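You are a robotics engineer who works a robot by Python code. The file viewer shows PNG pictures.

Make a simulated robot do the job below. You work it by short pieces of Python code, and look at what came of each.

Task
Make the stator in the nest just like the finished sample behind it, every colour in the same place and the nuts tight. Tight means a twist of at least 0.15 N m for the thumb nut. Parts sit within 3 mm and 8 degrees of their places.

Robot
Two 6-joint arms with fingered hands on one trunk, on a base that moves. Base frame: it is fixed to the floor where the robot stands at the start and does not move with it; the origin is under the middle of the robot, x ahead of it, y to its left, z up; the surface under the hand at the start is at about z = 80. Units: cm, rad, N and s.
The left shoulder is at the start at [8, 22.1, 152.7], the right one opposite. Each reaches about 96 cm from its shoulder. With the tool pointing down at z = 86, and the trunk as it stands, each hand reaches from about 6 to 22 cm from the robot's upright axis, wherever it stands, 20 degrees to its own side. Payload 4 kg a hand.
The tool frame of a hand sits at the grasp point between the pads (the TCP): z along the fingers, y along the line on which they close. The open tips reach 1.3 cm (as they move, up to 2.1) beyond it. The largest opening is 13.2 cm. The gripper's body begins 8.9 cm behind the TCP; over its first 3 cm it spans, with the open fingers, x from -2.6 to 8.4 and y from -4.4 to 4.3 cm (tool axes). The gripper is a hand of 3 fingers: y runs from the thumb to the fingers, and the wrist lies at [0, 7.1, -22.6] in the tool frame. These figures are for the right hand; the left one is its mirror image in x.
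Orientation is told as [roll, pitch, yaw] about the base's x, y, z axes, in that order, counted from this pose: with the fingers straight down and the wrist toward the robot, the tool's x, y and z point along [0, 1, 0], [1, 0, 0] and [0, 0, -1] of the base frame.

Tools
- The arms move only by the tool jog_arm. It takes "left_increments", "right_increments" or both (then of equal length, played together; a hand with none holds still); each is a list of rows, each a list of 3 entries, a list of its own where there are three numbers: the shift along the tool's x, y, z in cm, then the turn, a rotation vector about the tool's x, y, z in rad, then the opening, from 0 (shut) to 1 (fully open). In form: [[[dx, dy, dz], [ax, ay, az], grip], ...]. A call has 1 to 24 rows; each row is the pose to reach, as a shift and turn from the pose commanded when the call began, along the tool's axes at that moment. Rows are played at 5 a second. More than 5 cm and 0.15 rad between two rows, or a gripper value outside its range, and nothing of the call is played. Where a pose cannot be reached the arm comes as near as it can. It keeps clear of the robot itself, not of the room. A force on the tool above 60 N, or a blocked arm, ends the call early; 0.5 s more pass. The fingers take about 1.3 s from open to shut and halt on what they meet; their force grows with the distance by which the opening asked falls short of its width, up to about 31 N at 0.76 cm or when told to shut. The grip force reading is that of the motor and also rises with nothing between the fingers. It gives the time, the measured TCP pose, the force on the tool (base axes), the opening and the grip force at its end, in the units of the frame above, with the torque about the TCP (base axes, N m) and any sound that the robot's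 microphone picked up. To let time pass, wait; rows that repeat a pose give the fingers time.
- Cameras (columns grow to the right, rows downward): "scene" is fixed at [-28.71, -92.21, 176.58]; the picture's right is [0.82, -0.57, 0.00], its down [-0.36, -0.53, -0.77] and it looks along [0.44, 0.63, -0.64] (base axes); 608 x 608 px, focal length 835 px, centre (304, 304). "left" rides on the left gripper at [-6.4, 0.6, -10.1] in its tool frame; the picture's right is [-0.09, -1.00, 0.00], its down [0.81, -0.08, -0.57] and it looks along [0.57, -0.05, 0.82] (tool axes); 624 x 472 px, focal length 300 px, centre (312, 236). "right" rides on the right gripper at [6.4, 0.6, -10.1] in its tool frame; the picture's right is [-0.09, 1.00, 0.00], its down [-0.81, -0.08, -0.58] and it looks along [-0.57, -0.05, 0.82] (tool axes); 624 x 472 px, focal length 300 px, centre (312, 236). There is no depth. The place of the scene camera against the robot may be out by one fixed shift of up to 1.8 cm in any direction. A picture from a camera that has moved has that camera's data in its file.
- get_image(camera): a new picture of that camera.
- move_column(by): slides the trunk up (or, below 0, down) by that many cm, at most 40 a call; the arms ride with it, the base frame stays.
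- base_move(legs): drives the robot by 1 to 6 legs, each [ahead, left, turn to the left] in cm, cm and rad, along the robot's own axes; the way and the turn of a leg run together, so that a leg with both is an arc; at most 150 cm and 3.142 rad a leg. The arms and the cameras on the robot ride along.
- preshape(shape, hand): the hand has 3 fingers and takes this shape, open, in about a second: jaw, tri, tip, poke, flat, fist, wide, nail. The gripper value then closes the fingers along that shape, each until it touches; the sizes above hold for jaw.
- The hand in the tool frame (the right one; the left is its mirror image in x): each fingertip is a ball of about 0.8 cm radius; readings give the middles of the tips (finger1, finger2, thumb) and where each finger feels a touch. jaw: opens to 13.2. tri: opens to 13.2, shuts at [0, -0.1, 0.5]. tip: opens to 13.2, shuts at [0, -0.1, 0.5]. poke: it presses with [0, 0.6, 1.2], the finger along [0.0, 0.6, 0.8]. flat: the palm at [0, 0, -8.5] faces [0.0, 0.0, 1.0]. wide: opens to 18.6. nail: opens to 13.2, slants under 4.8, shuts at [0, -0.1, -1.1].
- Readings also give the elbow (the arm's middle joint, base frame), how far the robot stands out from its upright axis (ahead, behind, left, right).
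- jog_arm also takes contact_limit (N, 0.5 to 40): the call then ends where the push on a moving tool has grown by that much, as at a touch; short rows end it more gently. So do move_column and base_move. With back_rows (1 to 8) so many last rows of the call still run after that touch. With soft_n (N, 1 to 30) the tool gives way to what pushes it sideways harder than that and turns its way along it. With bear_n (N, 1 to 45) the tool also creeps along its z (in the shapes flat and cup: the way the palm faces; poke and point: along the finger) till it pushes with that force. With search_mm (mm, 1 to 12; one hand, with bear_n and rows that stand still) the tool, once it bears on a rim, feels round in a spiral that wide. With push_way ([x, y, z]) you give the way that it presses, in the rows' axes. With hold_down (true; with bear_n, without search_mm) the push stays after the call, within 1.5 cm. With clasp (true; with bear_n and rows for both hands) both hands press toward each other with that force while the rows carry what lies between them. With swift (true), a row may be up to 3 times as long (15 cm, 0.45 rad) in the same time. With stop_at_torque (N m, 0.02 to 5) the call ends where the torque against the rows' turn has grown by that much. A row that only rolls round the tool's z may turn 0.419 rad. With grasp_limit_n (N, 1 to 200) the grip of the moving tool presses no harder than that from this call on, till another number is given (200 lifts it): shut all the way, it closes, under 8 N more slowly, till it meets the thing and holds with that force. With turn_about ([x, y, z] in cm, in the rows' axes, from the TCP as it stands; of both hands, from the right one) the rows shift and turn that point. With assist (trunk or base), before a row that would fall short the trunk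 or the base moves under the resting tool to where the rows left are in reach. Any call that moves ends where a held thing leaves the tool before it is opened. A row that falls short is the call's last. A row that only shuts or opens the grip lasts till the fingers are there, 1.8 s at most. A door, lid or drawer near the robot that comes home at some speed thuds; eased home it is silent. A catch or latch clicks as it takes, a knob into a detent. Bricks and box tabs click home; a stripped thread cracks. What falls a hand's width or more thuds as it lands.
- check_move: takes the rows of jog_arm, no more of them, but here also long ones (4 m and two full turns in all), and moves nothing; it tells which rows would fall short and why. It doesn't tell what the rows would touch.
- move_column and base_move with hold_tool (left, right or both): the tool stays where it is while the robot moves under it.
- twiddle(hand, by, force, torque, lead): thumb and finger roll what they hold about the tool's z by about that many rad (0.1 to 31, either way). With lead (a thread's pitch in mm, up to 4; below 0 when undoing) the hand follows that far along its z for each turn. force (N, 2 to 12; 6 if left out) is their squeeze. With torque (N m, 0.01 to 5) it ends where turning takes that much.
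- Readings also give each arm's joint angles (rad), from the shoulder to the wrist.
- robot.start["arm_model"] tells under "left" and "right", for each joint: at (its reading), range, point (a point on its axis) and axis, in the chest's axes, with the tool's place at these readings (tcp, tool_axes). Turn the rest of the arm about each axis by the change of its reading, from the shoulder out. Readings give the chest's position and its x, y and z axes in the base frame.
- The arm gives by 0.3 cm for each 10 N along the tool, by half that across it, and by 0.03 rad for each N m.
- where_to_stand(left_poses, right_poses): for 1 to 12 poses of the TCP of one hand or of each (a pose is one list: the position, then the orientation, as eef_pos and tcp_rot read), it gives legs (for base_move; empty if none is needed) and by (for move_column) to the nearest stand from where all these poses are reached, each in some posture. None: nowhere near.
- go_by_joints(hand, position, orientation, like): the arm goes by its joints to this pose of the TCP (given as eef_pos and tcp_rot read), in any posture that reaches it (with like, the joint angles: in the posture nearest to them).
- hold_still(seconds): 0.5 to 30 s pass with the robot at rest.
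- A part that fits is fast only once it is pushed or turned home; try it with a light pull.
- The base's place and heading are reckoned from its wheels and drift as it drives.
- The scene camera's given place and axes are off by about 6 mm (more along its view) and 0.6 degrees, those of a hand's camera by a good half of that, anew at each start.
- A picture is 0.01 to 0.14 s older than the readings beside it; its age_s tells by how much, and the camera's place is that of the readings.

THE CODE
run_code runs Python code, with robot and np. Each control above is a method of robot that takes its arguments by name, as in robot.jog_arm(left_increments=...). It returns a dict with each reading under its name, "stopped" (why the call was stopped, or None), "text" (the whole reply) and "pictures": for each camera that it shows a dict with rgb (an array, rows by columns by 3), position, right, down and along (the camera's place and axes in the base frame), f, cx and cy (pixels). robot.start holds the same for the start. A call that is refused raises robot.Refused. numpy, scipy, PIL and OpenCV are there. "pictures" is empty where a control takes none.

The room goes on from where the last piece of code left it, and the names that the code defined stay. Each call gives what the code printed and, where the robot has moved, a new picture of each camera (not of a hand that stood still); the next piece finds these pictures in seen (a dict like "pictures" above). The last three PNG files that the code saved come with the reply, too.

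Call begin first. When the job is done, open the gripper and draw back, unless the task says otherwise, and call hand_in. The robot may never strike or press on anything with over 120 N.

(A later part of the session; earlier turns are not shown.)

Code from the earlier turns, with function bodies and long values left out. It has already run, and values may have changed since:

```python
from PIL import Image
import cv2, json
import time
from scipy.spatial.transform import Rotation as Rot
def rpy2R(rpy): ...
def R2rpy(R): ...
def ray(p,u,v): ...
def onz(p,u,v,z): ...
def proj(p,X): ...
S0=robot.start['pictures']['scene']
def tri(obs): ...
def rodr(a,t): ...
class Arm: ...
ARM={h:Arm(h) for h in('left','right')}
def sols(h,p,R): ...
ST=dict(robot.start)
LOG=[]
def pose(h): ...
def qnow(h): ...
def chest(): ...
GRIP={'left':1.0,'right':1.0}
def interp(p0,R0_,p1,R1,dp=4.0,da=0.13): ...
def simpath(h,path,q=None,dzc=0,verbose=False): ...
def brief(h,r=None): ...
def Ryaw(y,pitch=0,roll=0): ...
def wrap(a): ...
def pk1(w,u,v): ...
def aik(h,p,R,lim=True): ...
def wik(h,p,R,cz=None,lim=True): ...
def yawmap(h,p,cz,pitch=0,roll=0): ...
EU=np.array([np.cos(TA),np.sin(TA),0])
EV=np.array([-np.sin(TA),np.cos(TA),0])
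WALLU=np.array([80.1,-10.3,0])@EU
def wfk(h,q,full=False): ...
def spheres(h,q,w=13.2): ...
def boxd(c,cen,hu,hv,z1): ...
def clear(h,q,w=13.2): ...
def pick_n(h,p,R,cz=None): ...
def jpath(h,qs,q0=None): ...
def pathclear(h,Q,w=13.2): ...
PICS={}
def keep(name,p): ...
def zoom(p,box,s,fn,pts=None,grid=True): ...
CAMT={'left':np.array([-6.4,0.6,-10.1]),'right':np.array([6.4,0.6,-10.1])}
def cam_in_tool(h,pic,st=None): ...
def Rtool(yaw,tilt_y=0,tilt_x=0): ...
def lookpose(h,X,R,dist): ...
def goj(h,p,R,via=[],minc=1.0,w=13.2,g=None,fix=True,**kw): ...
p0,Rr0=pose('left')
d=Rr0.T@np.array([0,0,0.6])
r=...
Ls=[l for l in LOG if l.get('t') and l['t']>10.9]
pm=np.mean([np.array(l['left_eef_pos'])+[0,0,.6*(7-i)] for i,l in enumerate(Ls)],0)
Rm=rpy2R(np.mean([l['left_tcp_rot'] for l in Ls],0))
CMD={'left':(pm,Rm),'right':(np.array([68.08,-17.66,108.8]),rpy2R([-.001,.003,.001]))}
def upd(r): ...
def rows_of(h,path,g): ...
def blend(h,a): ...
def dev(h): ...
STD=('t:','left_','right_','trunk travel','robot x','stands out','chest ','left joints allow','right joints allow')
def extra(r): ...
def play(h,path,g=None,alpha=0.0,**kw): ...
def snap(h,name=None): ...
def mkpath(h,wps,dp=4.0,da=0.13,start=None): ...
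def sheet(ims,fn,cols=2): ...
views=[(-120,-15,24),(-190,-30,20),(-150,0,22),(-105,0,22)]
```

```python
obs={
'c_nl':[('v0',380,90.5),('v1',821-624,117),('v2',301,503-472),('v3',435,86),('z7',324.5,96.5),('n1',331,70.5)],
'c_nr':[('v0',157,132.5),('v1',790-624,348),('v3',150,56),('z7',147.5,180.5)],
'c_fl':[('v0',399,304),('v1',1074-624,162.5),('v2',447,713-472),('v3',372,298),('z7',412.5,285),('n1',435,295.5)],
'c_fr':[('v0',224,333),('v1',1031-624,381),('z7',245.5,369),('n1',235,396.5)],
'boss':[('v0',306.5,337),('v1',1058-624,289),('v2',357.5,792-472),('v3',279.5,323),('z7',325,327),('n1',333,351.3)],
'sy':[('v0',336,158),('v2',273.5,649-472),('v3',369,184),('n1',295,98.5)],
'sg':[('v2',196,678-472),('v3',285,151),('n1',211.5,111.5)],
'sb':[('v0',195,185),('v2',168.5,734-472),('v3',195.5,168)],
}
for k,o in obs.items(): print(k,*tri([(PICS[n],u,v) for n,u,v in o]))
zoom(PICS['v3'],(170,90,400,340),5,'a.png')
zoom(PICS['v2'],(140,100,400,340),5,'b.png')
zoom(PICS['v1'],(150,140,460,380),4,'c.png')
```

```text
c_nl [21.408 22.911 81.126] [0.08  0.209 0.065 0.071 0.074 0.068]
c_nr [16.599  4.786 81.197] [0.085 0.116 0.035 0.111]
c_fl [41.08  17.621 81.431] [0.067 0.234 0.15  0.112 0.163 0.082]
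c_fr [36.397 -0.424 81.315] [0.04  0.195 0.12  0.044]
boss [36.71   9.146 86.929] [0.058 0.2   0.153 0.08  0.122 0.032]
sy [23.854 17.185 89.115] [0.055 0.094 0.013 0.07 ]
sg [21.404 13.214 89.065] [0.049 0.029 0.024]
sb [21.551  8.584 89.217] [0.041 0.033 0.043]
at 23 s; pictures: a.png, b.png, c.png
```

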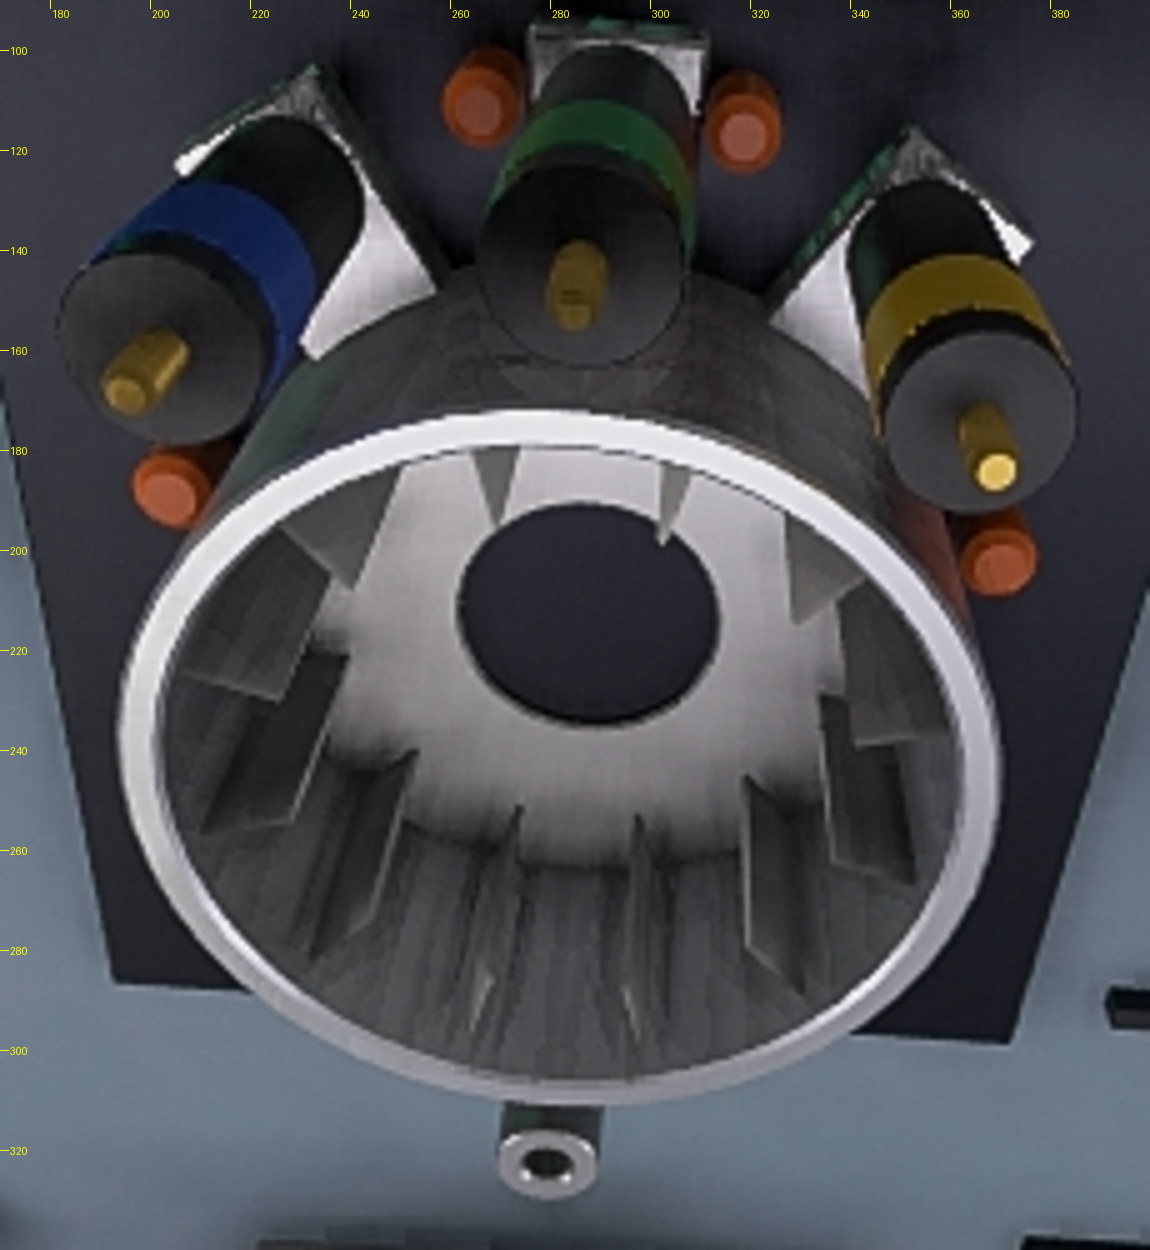

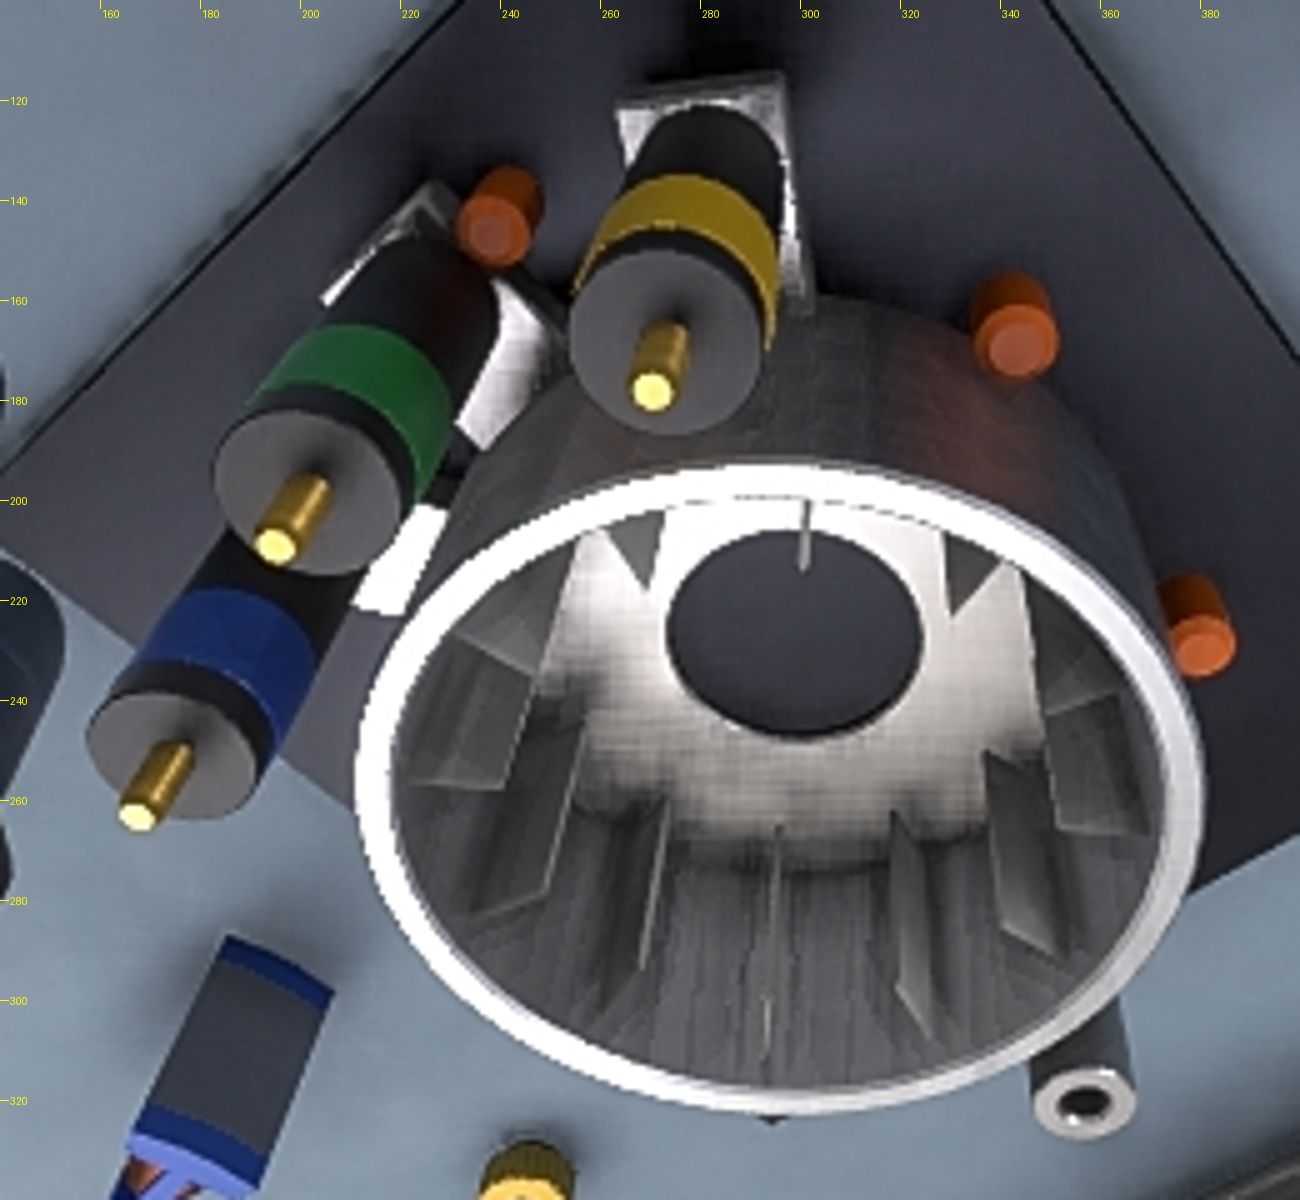

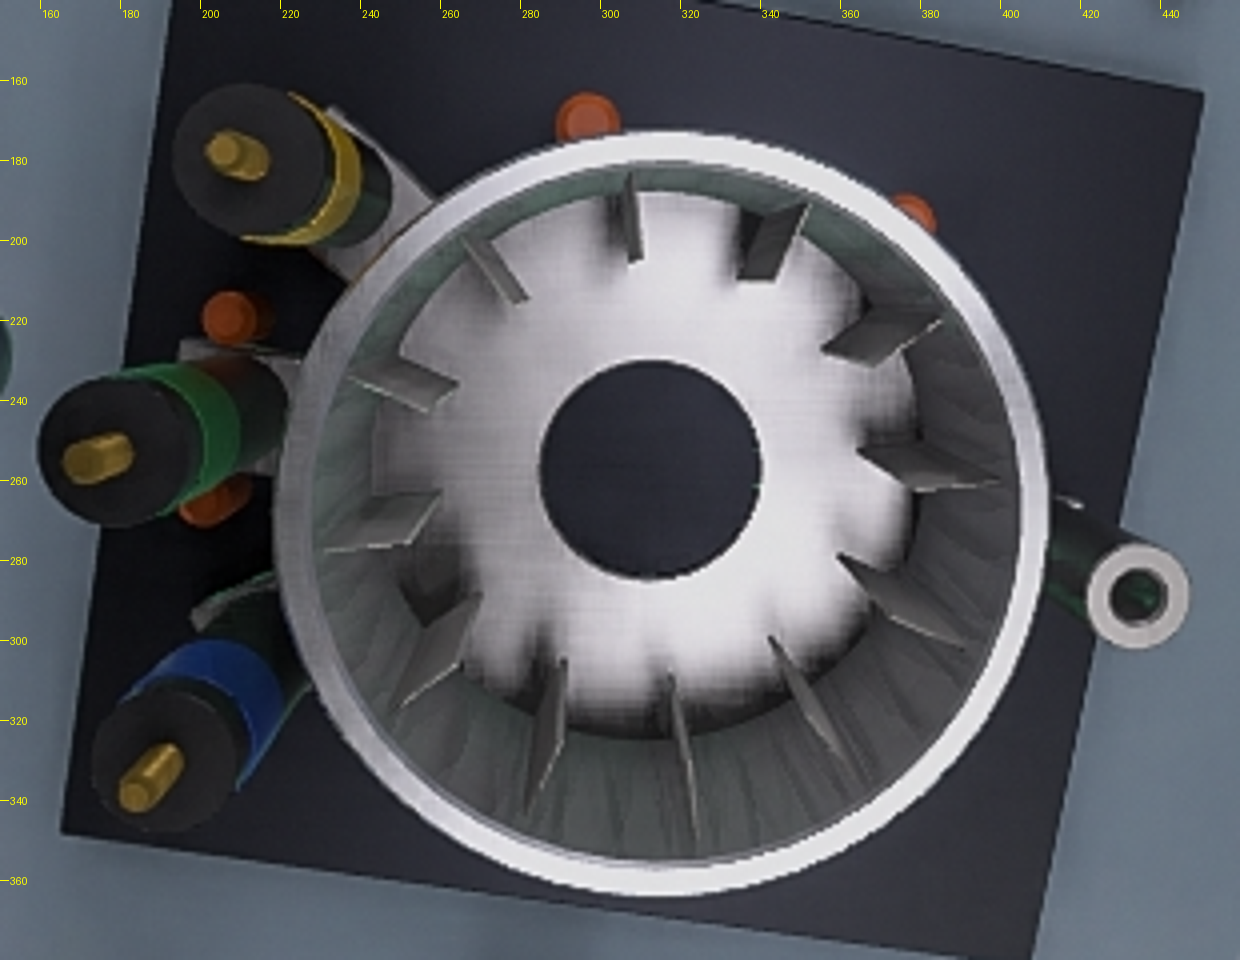

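```python
from scipy import ndimage as ndi
from scipy.optimize import least_squares
def camR(pic): return np.array([pic['right'],pic['down'],pic['along']]).T
HE={}
for h in('left','right'):
    t,Rc=cam_in_tool(h,robot.start['pictures'][h],robot.start)
    HE[h]=dict(t=CAMT[h].copy(),R=Rot.from_matrix(Rc).as_matrix(),f=300.5)
HE0={h:dict(HE[h]) for h in HE}
def toolpose(pic):
    """blend of commanded, read, and camera-given pose"""
    h=pic['h'];pm,Rm=pic['tcp']
    Rg=Rot.from_matrix(camR(pic)).as_matrix()@HE0[h]['R'].T
    R=Rot.from_matrix(np.array([Rm,Rg])).mean().as_matrix()
    pg=pic['position']-R@HE0[h]['t']
    if 'cmd' in pic and pic.get('usecmd',True): p=0.2*pm+0.35*pg+0.45*pic['cmd'][0]
    else: p=0.35*pm+0.65*pg
    return p,R
def mkcam(pic,tp=None,he=None):
    p,R=toolpose(pic) if tp is None else tp;he=he or HE[pic['h']]
    Rc=R@he['R']
    return dict(position=p+R@he['t'],right=Rc[:,0],down=Rc[:,1],along=Rc[:,2],f=he['f'],cx=312.,cy=236.,rgb=pic['rgb'],h=pic['h'])
def circ(c,r,n=60,a0=0,a1=2*np.pi):
    a=np.linspace(a0,a1,n,endpoint=False)+(a1-a0)/n/2
    return np.array(c,float)+r*np.c_[np.cos(a),np.sin(a),0*a],np.c_[-np.sin(a),np.cos(a),0*a]
def seg(a,b,n=20,m=0.05):
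    a=np.array(a,float);b=np.array(b,float);t=np.linspace(m,1-m,n)[:,None]
    return a+(b-a)*t,np.tile((b-a)/np.linalg.norm(b-a),(n,1))
def sample(img,uv): return ndi.map_coordinates(img,[uv[...,1]-.5,uv[...,0]-.5],order=1,mode='nearest')
def findedges(img,cam,X,T,pol=0,rng=3.,thr=6.,mask=None):
    """pol=+1: img brighter on the left of the tangent (seen from above, inside of ccw curve)"""
    uv=proj(cam,X);t=proj(cam,X+0.01*T)-uv;t/=np.linalg.norm(t,axis=1)[:,None]+1e-12
    n=np.c_[t[:,1],-t[:,0]]
    s=np.arange(-rng-1,rng+1.01,0.25)
    prof=0
    for k in(-1,0,1): prof=prof+sample(img,uv[:,None]+n[:,None]*s[None,:,None]+k*t[:,None])/3
    g=ndi.gaussian_filter1d(prof,2.2,axis=1,order=1)*4
    g=np.abs(g) if pol==0 else g*pol
    g=g[:,4:-4];ss=s[4:-4]
    j=np.argmax(g*(1-0.3*(ss/rng)**2),1);i=np.arange(len(j));j2=np.clip(j,1,len(ss)-2)
    a,b,c=g[i,j2-1],g[i,j2],g[i,j2+1];den=a-2*b+c
    off=np.clip(np.where(den<-1e-9,0.5*(a-c)/np.where(den<-1e-9,den,-1),0),-2,2)
    d=ss[j2]+off*0.25
    H,W=img.shape
    ok=(j>0)&(j<len(ss)-1)&(b>thr)&(uv[:,0]>3)&(uv[:,0]<W-3)&(uv[:,1]>3)&(uv[:,1]<H-3)&((X-cam['position'])@cam['along']>1)
    if mask is not None: ok&=sample(mask,uv)<0.1
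    return uv+n*d[:,None],n,ok
def gray(pic): return pic['rgb'].astype(float).mean(2)
def polymask(polys,dil=4):
    m=np.zeros((472,624),np.uint8)
    for p in polys: cv2.fillPoly(m,[np.array(p,np.int32)],1)
    return cv2.dilate(m,np.ones((2*dil+1,2*dil+1),np.uint8)).astype(float)
MJ={'left':polymask([[(0,245),(50,185),(95,156),(125,155),(142,175),(135,208),(153,222),(140,290),(142,350),(175,472),(0,472)],[(465,225),(490,213),(517,222),(542,292),(585,325),(583,472),(438,472),(470,345)]])}
MJ['right']=MJ['left'][:,::-1].copy()
def ang(a): return np.array([np.cos(a),np.sin(a),0.])
def nestcurves(m):
    c=np.array([m['x'],m['y'],0]);Z=lambda z:np.array([0,0,z]);cv={}
    cv['ro']=(*circ(c+Z(m['zr']),m['Ro'],90),1);cv['ri']=(*circ(c+Z(m['zr']),m['Ri'],90),-1)
    cv['hole']=(*circ(c+Z(m['zf']),m['Rh'],40),-1)
    cv['boss']=(*circ(c+ang(m['a'])*m['rb']+Z(m['zb']),m['Rb'],24),1)
    for k,da in(('pg',0),('pb',1),('py',-1)): cv[k]=(*circ(c-ang(m['a']+da*m['ap'])*m['rp']+Z(m['zp']),m['Rp'],24),0)
    n=np.array([m['nx'],m['ny'],m['zn']]);u=ang(m['na'])*m['hu'];v=ang(m['na']+np.pi/2)*m['hv']
    C=[n-u-v,n+u-v,n+u+v,n-u+v]
    for i in range(4): cv['n%d'%i]=(*seg(C[i],C[(i+1)%4],24),-1)
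    return cv
NM=dict(x=28.9,y=11.2,zr=86.7,Ro=5.6,Ri=5.15,zf=81.7,Rh=2.0,a=np.radians(-14.8),rb=8.0,zb=86.9,Rb=0.75,ap=np.radians(35),rp=7.75,zp=88.1,Rp=1.05,nx=28.87,ny=11.22,zn=81.25,na=np.radians(-14.8),hu=10.2,hv=9.37)
print(tri([(PICS['v1'],313,257),(PICS['v2'],299,227),(PICS['v3'],287.5,212.5),(PICS['n1'],284,239)]))
def show(names,m,fn,curvef=nestcurves,cams=None,box=(130,60,460,400),s=2):
    ims=[]
    for n in names:
        cam=cams[n] if cams else mkcam(PICS[n]);ims.append(zoom(cam,box,s,None,[proj(cam,c[0]) for c in curvef(m).values()]))
    sheet(ims,fn)
show(['n1','v1','v2','v3'],NM,'a.png')
```

```text
(array([29.23 , 11.148, 81.661]), array([0.098, 0.089, 0.043, 0.045]))
at 23 s; pictures: a.png
```

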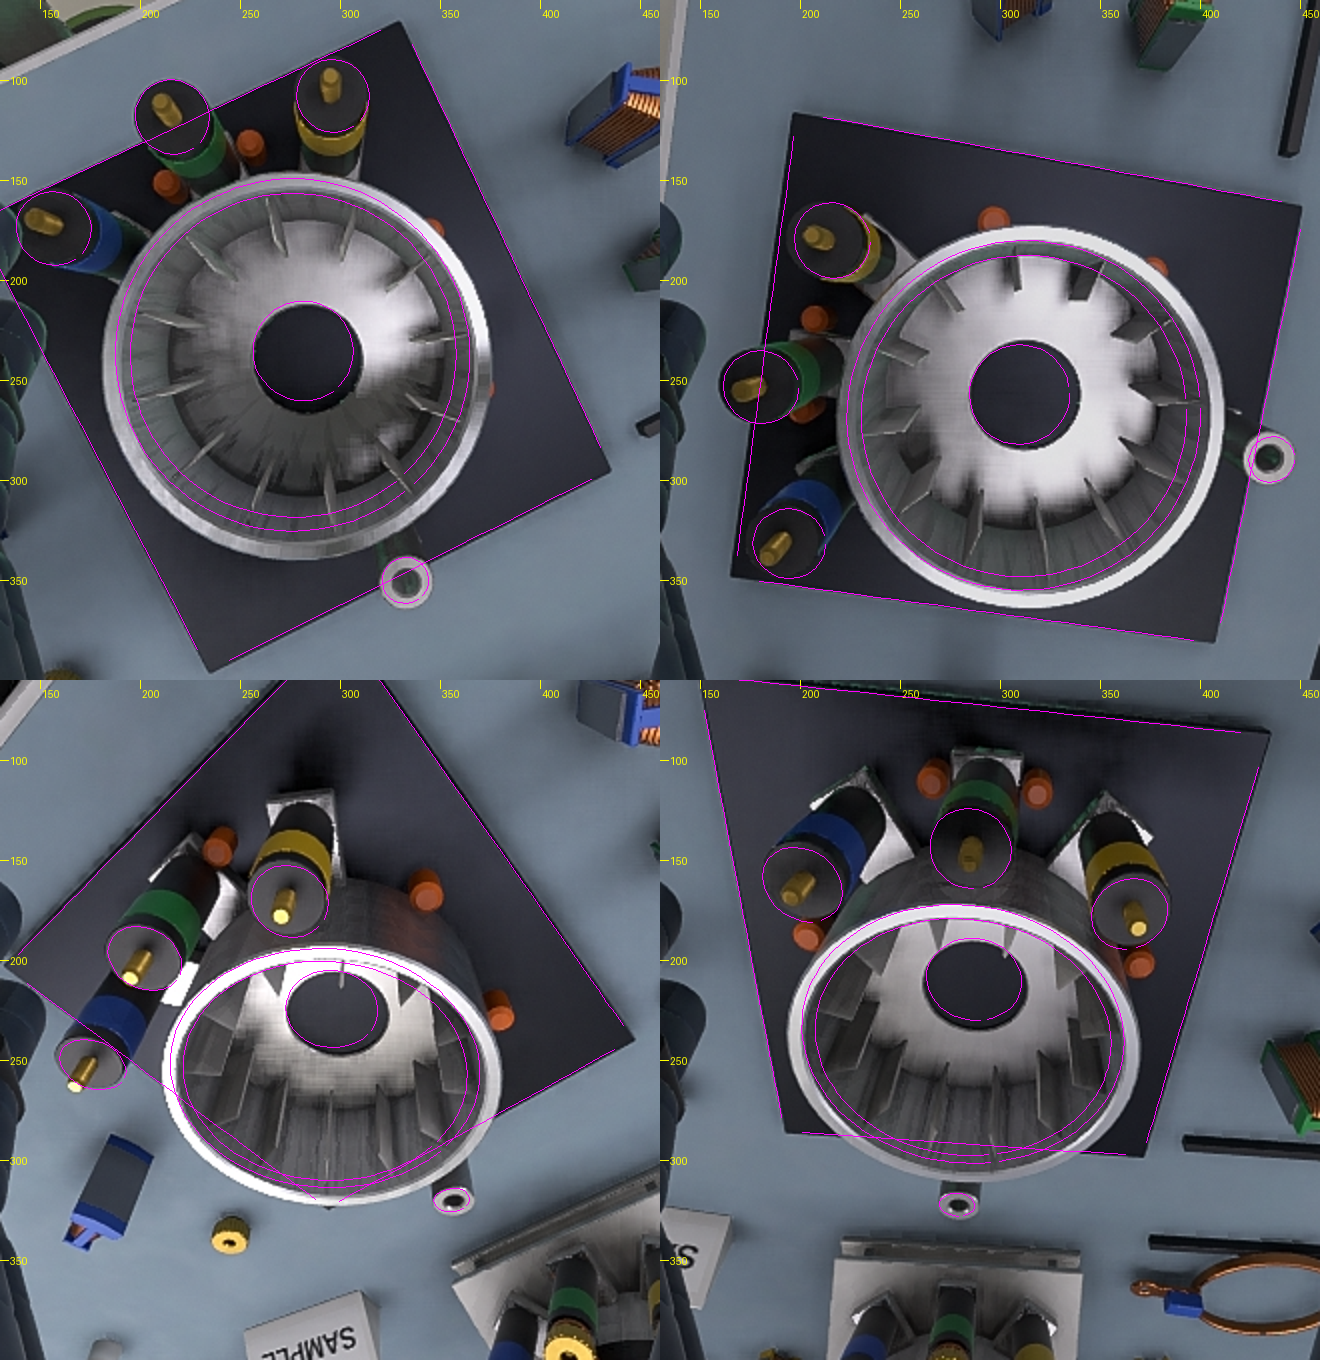

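```python
NM.update(x=29.2,y=11.15,Ro=6.13,Ri=5.65,Rh=2.2,rb=7.78,Rb=0.85,rp=8.05,ap=np.radians(34))
def hitcyl(o,X,c,r,z0,z1):
    d=X-o;t0=(z1-o[2])/d[:,2];t1=np.minimum((z0-o[2])/d[:,2],0.985)
    dd=d[:,:2];ts=np.clip(((np.array(c[:2])-o[:2])*dd).sum(1)/((dd*dd).sum(1)+1e-9),t0,t1)
    return (t0<t1)&(np.linalg.norm(o[:2]+dd*ts[:,None]-c[:2],axis=1)<r)
def nestvis(m,k,X,o):
    c=np.array([m['x'],m['y'],0]);hid=np.zeros(len(X),bool)
    if k[0]=='n': 
        hid|=hitcyl(o,X,c,m['Ro']+.3,81,m['zr']);hid|=hitcyl(o,X,c+ang(m['a'])*m['rb'],1.2,81,m['zb'])
    if k=='hole':
        t=(m['zr']-o[2])/(X[:,2]-o[2]);P=o+(X-o)*t[:,None];hid|=np.linalg.norm(P[:,:2]-c[:2],axis=1)>m['Ri']-.3
        hid|=((X-c)[:,:2]@((c-o)[:2]))>0.1*np.linalg.norm((c-o)[:2])*m['Rh']*3
    if k[0]!='p':
        for da in(-1,0,1): hid|=hitcyl(o,X,c-ang(m['a']+da*m['ap'])*m['rp'],1.35,81,m['zp']+.3)
    if k[0]=='n':
        # only edges whose side face is turned away from the camera
        i=int(k[1]);nrm=ang(m['na']+(i-1)*np.pi/2);hid|=((o-X)@nrm)>0
    return ~hid
def pert(tp,d): return tp[0]+d[:3],Rot.from_rotvec(d[3:]).as_matrix()@tp[1]
def hepert(h,d): return dict(t=HE0[h]['t']+d[:3],R=Rot.from_rotvec(d[3:6]).as_matrix()@HE0[h]['R'],f=300.5+d[6])
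def ba(names,m,hed,rngs=(6,4,2.5,2),free=None,skip=()):
    keys=list(m) if free is None else free;hs=sorted({PICS[n]['h'] for n in names})
    tps={n:toolpose(PICS[n]) for n in names}
    x=np.r_[[m[k] for k in keys],np.concatenate([hed[h] for h in hs]),np.zeros(6*len(names))]
    nk=len(keys);nh=7*len(hs)
    def unpack(x):
        mm=dict(m);mm.update(zip(keys,x[:nk]));hd={h:x[nk+7*i:nk+7*i+7] for i,h in enumerate(hs)}
        cams={n:mkcam(PICS[n],pert(tps[n],x[nk+nh+6*i:nk+nh+6*i+6]),hepert(PICS[n]['h'],hd[PICS[n]['h']])) for i,n in enumerate(names)}
        return mm,hd,cams
    for rng in rngs:
        mm,hd,cams=unpack(x);cv=nestcurves(mm);E={}
        for n in names:
            g=gray(PICS[n]);E[n]={}
            for k,(X,T,pol) in cv.items():
                if k in skip: continue
                e,nn,ok=findedges(g,cams[n],X,T,pol,rng,5,PICS[n].get('mask',MJ[PICS[n]['h']]));ok&=nestvis(mm,k,X,cams[n]['position'])
                E[n][k]=(e[ok],nn[ok],ok)
        def res(x,info=False):
            mm,hd,cams=unpack(x);cv=nestcurves(mm);r=[];inf={}
            for n in names:
                for k,(e,nn,ok) in E[n].items():
                    d=((proj(cams[n],cv[k][0][ok])-e)*nn).sum(1);inf.setdefault(k,[]).append(d)
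                    r.append(np.sign(d)*np.sqrt(np.log1p((d/0.4)**2))*0.5)
            if info: return {k:(len(np.concatenate(v)),round(float(np.median(np.abs(np.concatenate(v)))),2)) for k,v in inf.items() if len(np.concatenate(v))}
            for h in hs: r.append(hd[h]/np.array([.3,.3,.3,.007,.007,.007,0.5]))
            r.append(x[nk+nh:]/np.tile([.05,.05,.05,.001,.001,.001],len(names)))
            return np.concatenate(r)
        so=least_squares(res,x,x_scale='jac',max_nfev=25);x=so.x
    mm,hd,cams=unpack(x);print(res(x,True))
    sd=np.sqrt(np.diag(np.linalg.pinv(so.jac.T@so.jac)))
    print({k:(round(float(mm[k]),3),round(float(s),3)) for k,s in zip(keys,sd)});print(hd,sd[nk:nk+nh])
    return mm,hd,cams,x[nk+nh:].reshape(-1,6)
t0=time.time()
names=['n1','z3','z7','v0','v1','v2','v3']
NM1,HD,CAMS,PD=ba(names,NM,{'left':np.zeros(7)});print(PD*[1,1,1,1000,1000,1000],time.time()-t0)
show(['n1','v1','v2','v3'],NM1,'a.png',cams=CAMS)
```

```text
{'ro': (630, 0.14), 'ri': (617, 0.19), 'hole': (168, 0.07), 'boss': (168, 0.15), 'pg': (157, 0.47), 'pb': (138, 0.59), 'py': (165, 0.51), 'n0': (131, 0.08), 'n1': (110, 0.05), 'n2': (144, 0.1), 'n3': (112, 0.07)}
{'x': (29.223, 0.046), 'y': (11.208, 0.049), 'zr': (86.813, 0.082), 'Ro': (6.117, 0.052), 'Ri': (5.671, 0.048), 'zf': (81.52, 0.092), 'Rh': (2.248, 0.02), 'a': (-0.255, 0.003), 'rb': (7.77, 0.068), 'zb': (86.721, 0.087), 'Rb': (0.856, 0.009), 'ap': (0.575, 0.001), 'rp': (8.211, 0.07), 'zp': (87.639, 0.085), 'Rp': (1.165, 0.011), 'nx': (28.838, 0.048), 'ny': (11.312, 0.049), 'zn': (81.007, 0.096), 'na': (-0.256, 0.003), 'hu': (10.389, 0.089), 'hv': (9.501, 0.082)}
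{'left': array([-0.079, -0.075,  0.039, -0.001, -0.003, -0.001, -0.09 ])} [0.117 0.055 0.175 0.001 0.001 0.003 0.479]
[[ 0.008 -0.022 -0.017 -0.095  0.097 -0.157]
 [ 0.007  0.049 -0.052  0.426 -0.015  0.305]
 [ 0.032  0.064  0.015  0.191 -0.208 -0.137]
 [ 0.001 -0.019  0.018  0.093 -0.163 -0.243]
 [-0.003 -0.028  0.064 -0.193  0.085  0.094]
 [-0.051 -0.01  -0.039  0.095  0.296 -0.183]
 [ 0.007 -0.035  0.011 -0.361 -0.083  0.072]] 12.430088996887207
at 23 s; pictures: a.png
```

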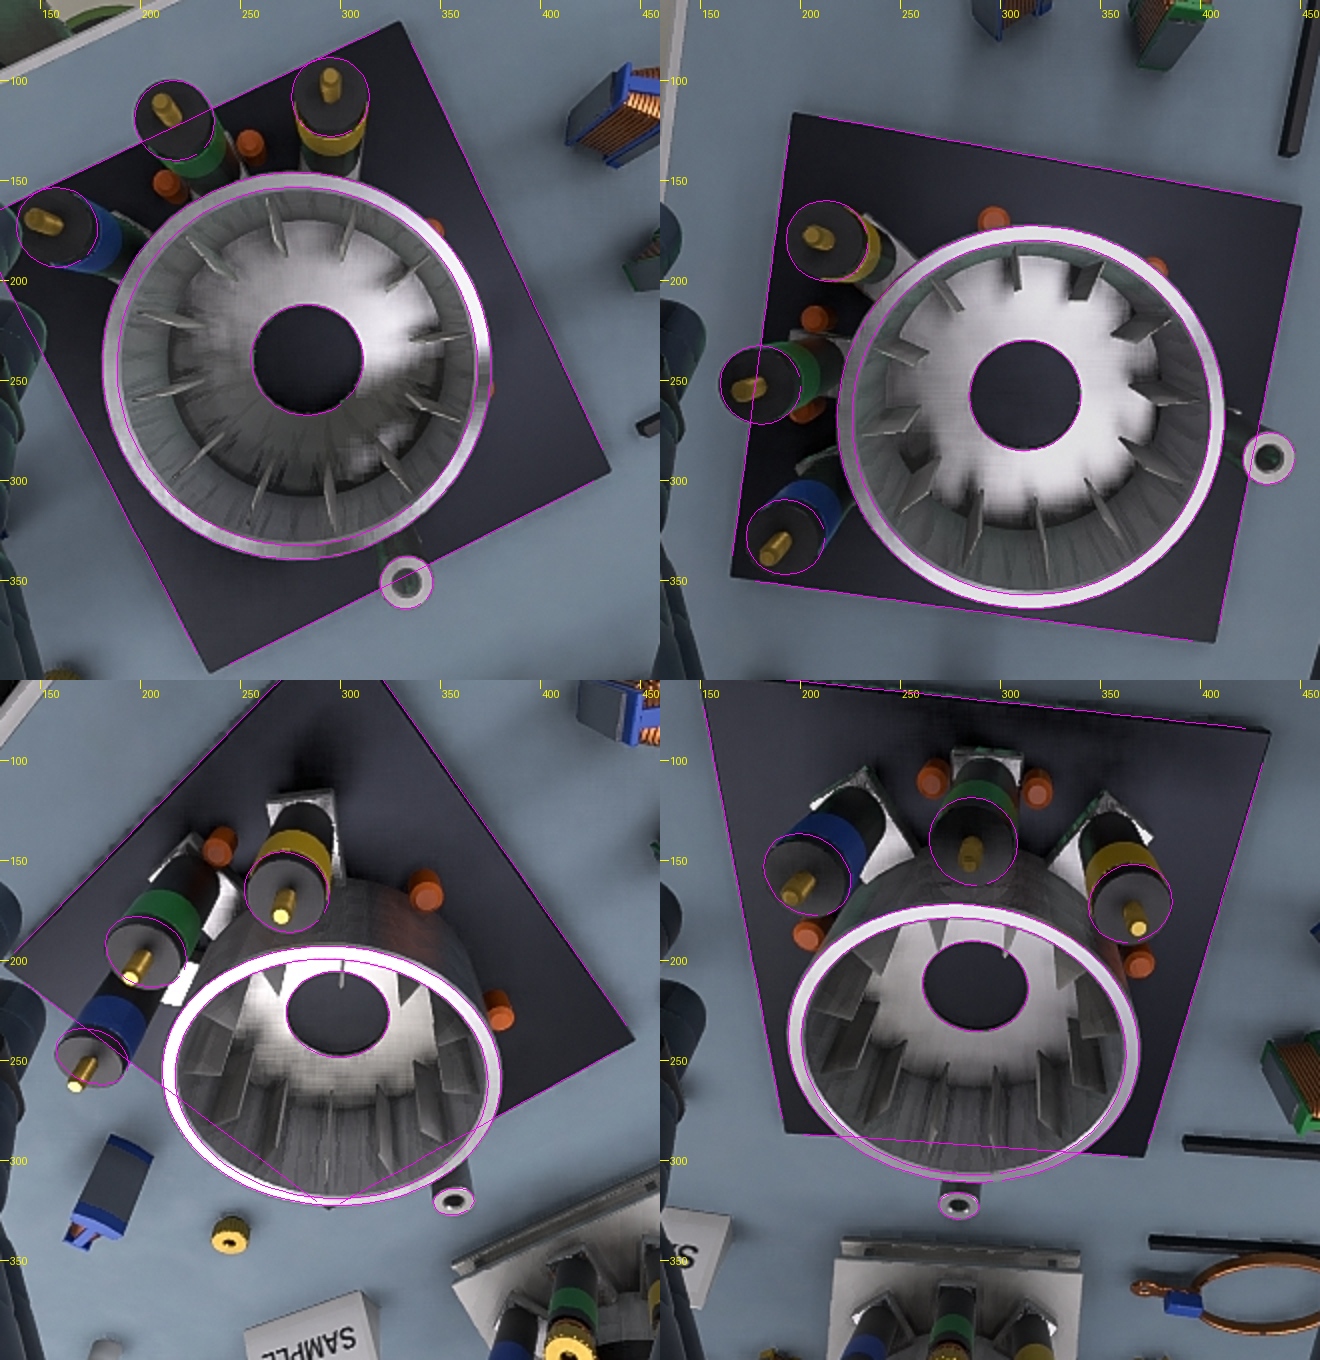

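```python
NM1.update(zp=88.0,Rp=1.05,rp=8.1,ap=np.radians(34))
views=[(60,0,24),(90,0,24),(125,0,22),(100,-25,24)]
prev=qnow('left')
for k,(yaw,ty,dist) in enumerate(views):
    p,R=lookpose('left',(29.2,11.2,85.5),Rtool(yaw,ty),dist)
    q=pick_n('left',p,R);print(p,q)
    if q is not None:
        path,Q=jpath('left',[q],prev);print('   ',len(path),pathclear('left',Q));prev=q
```

```text
[35.805  8.08  95.08 ] [-0.245 -0.148  1.739  0.682 -1.765  1.369]
    24 {'table': np.float64(8.4), 'wall': np.float64(38.4), 'sample': np.float64(2.1), 'nest': np.float64(-0.6)}
[36.48 11.8  95.08] [-0.112 -0.245  1.825  0.695 -1.507  1.664]
    5 {'table': np.float64(13.5), 'wall': np.float64(38.3), 'sample': np.float64(5.7), 'nest': np.float64(4.6)}
[33.943 15.131 93.44 ] [-0.053 -0.416  1.906  0.605 -1.097  2.061]
    5 {'table': np.float64(12.0), 'wall': np.float64(39.9), 'sample': np.float64(5.7), 'nest': np.float64(3.0)}
[31.606 12.234 97.259] [-0.333 -0.643  2.078  0.588 -0.819  1.646]
    5 {'table': np.float64(12.2), 'wall': np.float64(45.2), 'sample': np.float64(6.7), 'nest': np.float64(3.2)}
at 23 s; pictures: none, as the robot has not moved
```

```python
def raiseq(h,q,dz):
    if dz==0: return q
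    a=ARM[h];q=q.copy();W=a.fk(q,True)[2][4]+[0,0,dz]
    for it in range(6):
        _,_,P,A=a.fk(q,True);J=np.cross(A[:3],P[4]-P[:3]).T
        q[:3]+=np.linalg.lstsq(J,W-P[4],rcond=None)[0]
    return q
def lowest(h,q,w): return min(c[2]-r for c,r in spheres(h,q,w))
def plan(h,q0,q1,w=13.2,zmin=None,extra=0):
    need=min(lowest(h,q0,w),lowest(h,q1,w)) if zmin is None else zmin
    c0,c1=clear(h,q0,w),clear(h,q1,w)
    for dz in(0,1.5,3,4.5,6,8,10,13,16):
        qs=[raiseq(h,q0+(q1-q0)*s,dz*np.sin(np.pi*s)**0.7) for s in np.linspace(0,1,9)[1:-1]]+[q1] if dz else [q1]
        path,Q=jpath(h,qs,q0);c=pathclear(h,Q,w)
        if min(lowest(h,q,w) for q in Q)>=need-0.4 and all(c[k]>=min(3+extra,c0[k]-.3,c1[k]-.3) for k in c): return path,Q,c,dz
    raise Exception(('no plan',c))
def qcmd(h):
    so=wik(h,*CMD[h],lim=False);q=qnow(h)
    return min(so,key=lambda s:np.abs(s-q).max()) if so else q
def goj(h,p,R,w=13.2,g=None,extra=0,minc=0.5,**kw):
    q1=pick_n(h,p,R);assert q1 is not None,'no ik'
    path,Q,c,dz=plan(h,qcmd(h),q1,w,extra=extra)
    assert min(c.values())>minc,c
    path[-1]=(np.array(p,float),R)
    return play(h,path,g,alpha=0.2,**kw)
for k,(yaw,ty,dist) in enumerate(views):
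    p,R=lookpose('left',(29.2,11.2,85.5),Rtool(yaw,ty),dist)
    goj('left',p,R);print(dev('left'));pc=snap('left','v%d'%(k+4))
sheet([PICS['v%d'%k]['rgb'] for k in range(4,8)],'a.png')
```

```text
Traceback (most recent call last):
  File "code21", line 29, in <module>
    goj('left',p,R);print(dev('left'));pc=snap('left','v%d'%(k+4))
    ~~~^^^^^^^^^^^^
  File "code21", line 23, in goj
    path,Q,c,dz=plan(h,qcmd(h),q1,w,extra=extra)
                ~~~~^^^^^^^^^^^^^^^^^^^^^^^^^^^^
  File "code21", line 17, in plan
    raise Exception(('no plan',c))
Exception: ('no plan', {'table': np.float64(12.9), 'wall': np.float64(32.6), 'sample': np.float64(1.6), 'nest': np.float64(3.9)})
at 23 s; pictures: none, as the robot has not moved
```

```python
HE['left']=hepert('left',HD['left'])
cs=mkcam(PICS['samp1']);C=CAMS
print('nutG',tri([(cs,284.5,168.5),(C['v3'],273,410),(C['v0'],324,440),(C['z7'],379,443)]))
print('nutB',tri([(cs,229.7,179),(C['v3'],223,423),(C['v0'],274,466),(C['v2'],379,900-472)]))
print('plug',tri([(cs,270,352.5),(S0,397.5,181.5)]))
for uv in[(221.5,162),(354,175),(340.5,343.5),(207,335.5)]: print(onz(cs,*uv,82),onz(cs,*uv,91))
print(tri([(cs,207,335.5),(S0,441.5,224.5)]),tri([(cs,221.5,162),(S0,356.5,292)]))
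```

```text
nutG (array([44.496,  7.203, 90.134]), array([0.019, 0.045, 0.064, 0.031]))
nutB (array([44.334,  2.662, 90.992]), array([0.024, 0.052, 0.068, 0.015]))
plug (array([58.097,  3.648, 98.241]), array([0.083, 0.083]))
[45.812 -0.85  82.   ] [42.834  2.487 91.   ]
[49.673 13.596 82.   ] [45.614 12.889 91.   ]
[80.584  8.831 82.   ] [67.869  9.458 91.   ]
[ 74.848 -13.313  82.   ] [63.739 -6.485 91.   ]
(array([61.504, -5.133, 92.75 ]), array([0.048, 0.048])) (array([46.051, -1.038, 81.639]), array([0.119, 0.119]))
at 23 s; pictures: none, as the robot has not moved
```

```python
def UV(u,v): return EU*u+EV*v
NC=np.array([29.22,11.21,0])
def clear(h,q,w=13.2):
    m={'table':1e9,'wall':1e9,'sample':1e9,'nest':1e9}
    for c,r in spheres(h,q,w):
        m['table']=min(m['table'],c[2]-r-80);m['wall']=min(m['wall'],WALLU-c@EU-r)
        m['sample']=min(m['sample'],boxd(c,UV(50.5,18.1),10.7,8,93)-r,boxd(c,UV(52.5,18.1),5,6,98.6)-r)
        m['nest']=min(m['nest'],boxd(c,NC-EU*.3,9,6.2,89.3)-r)
    return m
for k,(yaw,ty,dist) in enumerate(views):
    p,R=lookpose('left',(29.2,11.2,85.5),Rtool(yaw,ty),dist)
    goj('left',p,R);print(dev('left'));pc=snap('left','v%d'%(k+4))
sheet([PICS['v%d'%k]['rgb'] for k in range(4,8)],'a.png')
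```

```text
[-0.132 -0.032 -0.064 -0.108 -0.096  0.174]
[ 0.032 -0.128  0.048 -0.138 -0.     0.193]
[-0.002 -0.089  0.152 -0.079  0.113 -0.214]
[ 0.027  0.133 -0.167  0.071  0.121  0.214]
at 35 s; pictures: scene, left, a.png
```

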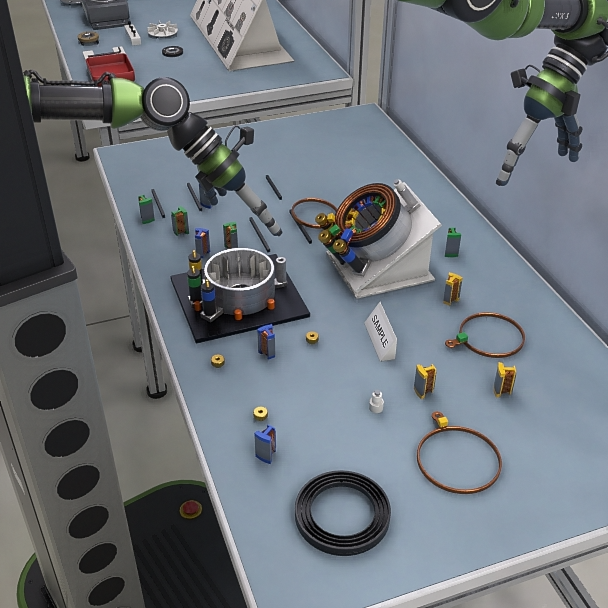

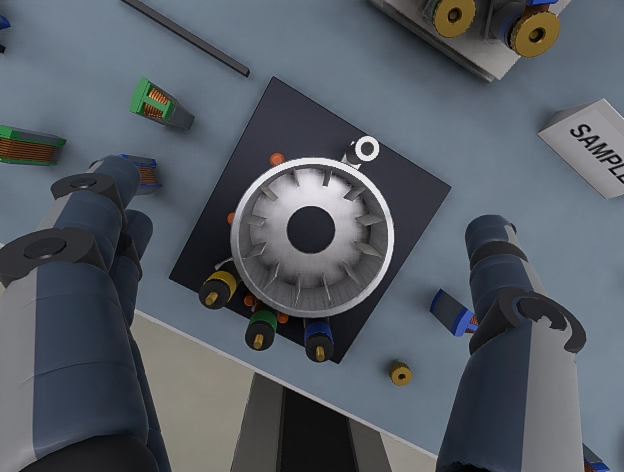

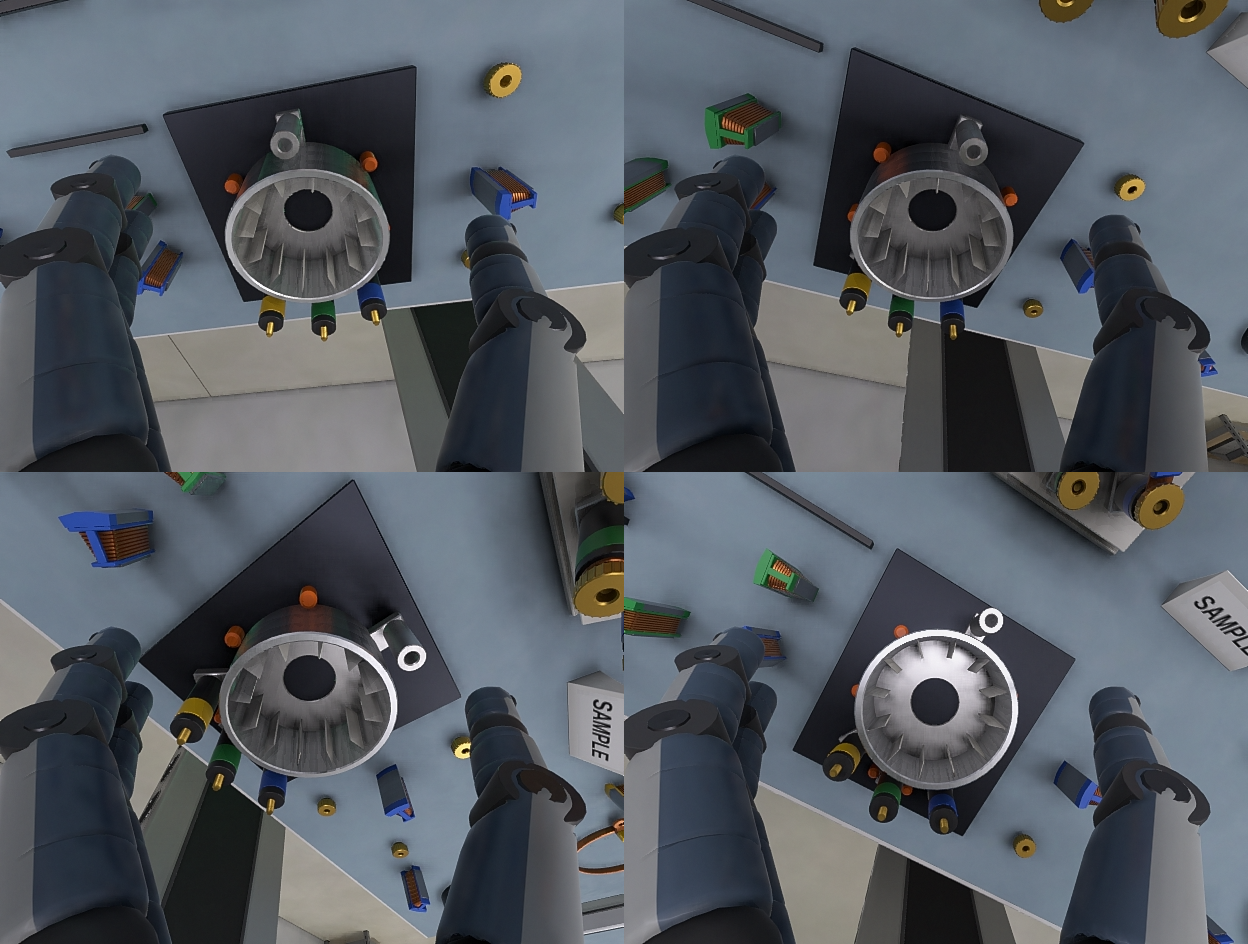

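```python
names=['n1','z3','z7']+['v%d'%k for k in range(8)]
free=[k for k in NM1 if k not in('ap','rp','zp','Rp')]
NM2,HD,CAMS,PD=ba(names,NM1,HD,rngs=(4,2.5,2),free=free,skip=('pg','pb','py'));print(PD*[1,1,1,1000,1000,1000])
HE['left']=hepert('left',HD['left'])
for i,n in enumerate(names):
    pc=PICS[n];tp=pert(toolpose(pc),PD[i]);print(n,'true-cmd',tp[0]-pc['cmd'][0],np.degrees(Rot.from_matrix(tp[1]@pc['cmd'][1].T).as_rotvec()),'true-read',tp[0]-pc['tcp'][0])
C=CAMS
def pol(X): d=X-np.array([NM2['x'],NM2['y'],0]);return np.round([np.hypot(d[0],d[1]),np.degrees(wrap(np.arctan2(d[1],d[0])-NM2['a']-np.pi)),X[2]],2)
o={'sy':[('v2',270.6,178.2),('v3',369,184.2),('n1',295,98.7),('v1',205.5,177.5)],'sg':[('v2',195.2,209),('v3',284.6,152.6),('n1',211,111),('v1',170.3,255.8)],'sb':[('v2',167.5,263.2),('v3',194.8,168.6),('v1',184,339)]}
for k,v in o.items():
    X,r=tri([(C[n],u,w) for n,u,w in v]);print(k,X,pol(X),r)
zoom(C['v6'],(40,20,180,110),8,'a.png');zoom(C['v2'],(400,20,560,190),7,'b.png');zoom(C['v7'],(220,130,410,370),5,'c.png')
```

```text
{'ro': (964, 0.21), 'ri': (977, 0.26), 'hole': (263, 0.11), 'boss': (264, 0.18), 'n0': (204, 0.07), 'n1': (156, 0.04), 'n2': (216, 0.09), 'n3': (141, 0.08)}
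{'x': (29.238, 0.019), 'y': (11.205, 0.02), 'zr': (86.773, 0.064), 'Ro': (6.152, 0.047), 'Ri': (5.696, 0.044), 'zf': (81.478, 0.076), 'Rh': (2.253, 0.018), 'a': (-0.254, 0.002), 'rb': (7.819, 0.06), 'zb': (86.67, 0.066), 'Rb': (0.867, 0.008), 'nx': (28.85, 0.02), 'ny': (11.307, 0.02), 'zn': (80.965, 0.077), 'na': (-0.255, 0.002), 'hu': (10.432, 0.081), 'hv': (9.537, 0.074)}
{'left': array([-0.126, -0.082,  0.014, -0.002, -0.002, -0.002, -0.167])} [0.104 0.029 0.153 0.001 0.001 0.002 0.463]
[[ 0.02  -0.034 -0.009 -0.104  0.116 -0.222]
 [ 0.02   0.039 -0.034  0.33   0.056  0.159]
 [ 0.043  0.054  0.039  0.148 -0.201 -0.151]
 [-0.007 -0.021  0.03   0.011 -0.387 -0.279]
 [-0.008 -0.03   0.064 -0.173  0.082 -0.011]
 [-0.062  0.003 -0.038  0.06   0.07  -0.231]
 [-0.003 -0.04   0.013 -0.213 -0.263  0.115]
 [-0.073 -0.026 -0.064 -0.516 -0.173  0.161]
 [ 0.006  0.021  0.002  0.376 -0.326 -0.174]
 [ 0.031 -0.05   0.019  0.196  0.164  0.415]
 [ 0.032  0.086 -0.022  0.127  0.22   0.117]]
n1 true-cmd [ 0.064 -0.058 -0.042] [ 0.078 -0.034  0.029] true-read [-0.027  0.031  0.046]
z3 true-cmd [-0.011  0.019 -0.027] [-0.026 -0.035 -0.017] true-read [-0.042  0.007  0.032]
z7 true-cmd [0.087 0.049 0.012] [ 0.025 -0.018  0.038] true-read [ 0.056 -0.002  0.081]
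v0 true-cmd [-0.06  -0.078 -0.009] [-0.149 -0.132  0.003] true-read [0.127 0.068 0.028]
v1 true-cmd [ 0.005 -0.059  0.086] [ 0.032 -0.135  0.159] true-read [-0.104 -0.038  0.042]
v2 true-cmd [-0.056  0.036 -0.016] [-0.224 -0.156  0.213] true-read [ 0.021 -0.036  0.054]
v3 true-cmd [ 0.005 -0.089  0.036] [-0.154 -0.385  0.25 ] true-read [-0.025 -0.003  0.016]
v4 true-cmd [-0.117 -0.082 -0.083] [-0.13   0.051  0.153] true-read [ 0.015 -0.051 -0.019]
v5 true-cmd [ 0.03  -0.082  0.047] [-0.167  0.062  0.153] true-read [-0.002  0.046 -0.001]
v6 true-cmd [ 0.047 -0.127  0.069] [-0.159  0.198 -0.128] true-read [ 0.049 -0.038 -0.083]
v7 true-cmd [ 0.061  0.162 -0.112] [0.041 0.216 0.221] true-read [0.034 0.029 0.055]
sy [23.677 17.282 89.096] [  8.24 -32.96  89.1 ] [0.013 0.007 0.023 0.03 ]
sg [21.291 13.298 89.116] [ 8.22 -0.18 89.12] [0.03  0.026 0.012 0.013]
sb [21.418  8.577 89.067] [ 8.25 33.16 89.07] [0.014 0.009 0.018]
at 35 s; pictures: a.png, b.png, c.png
```

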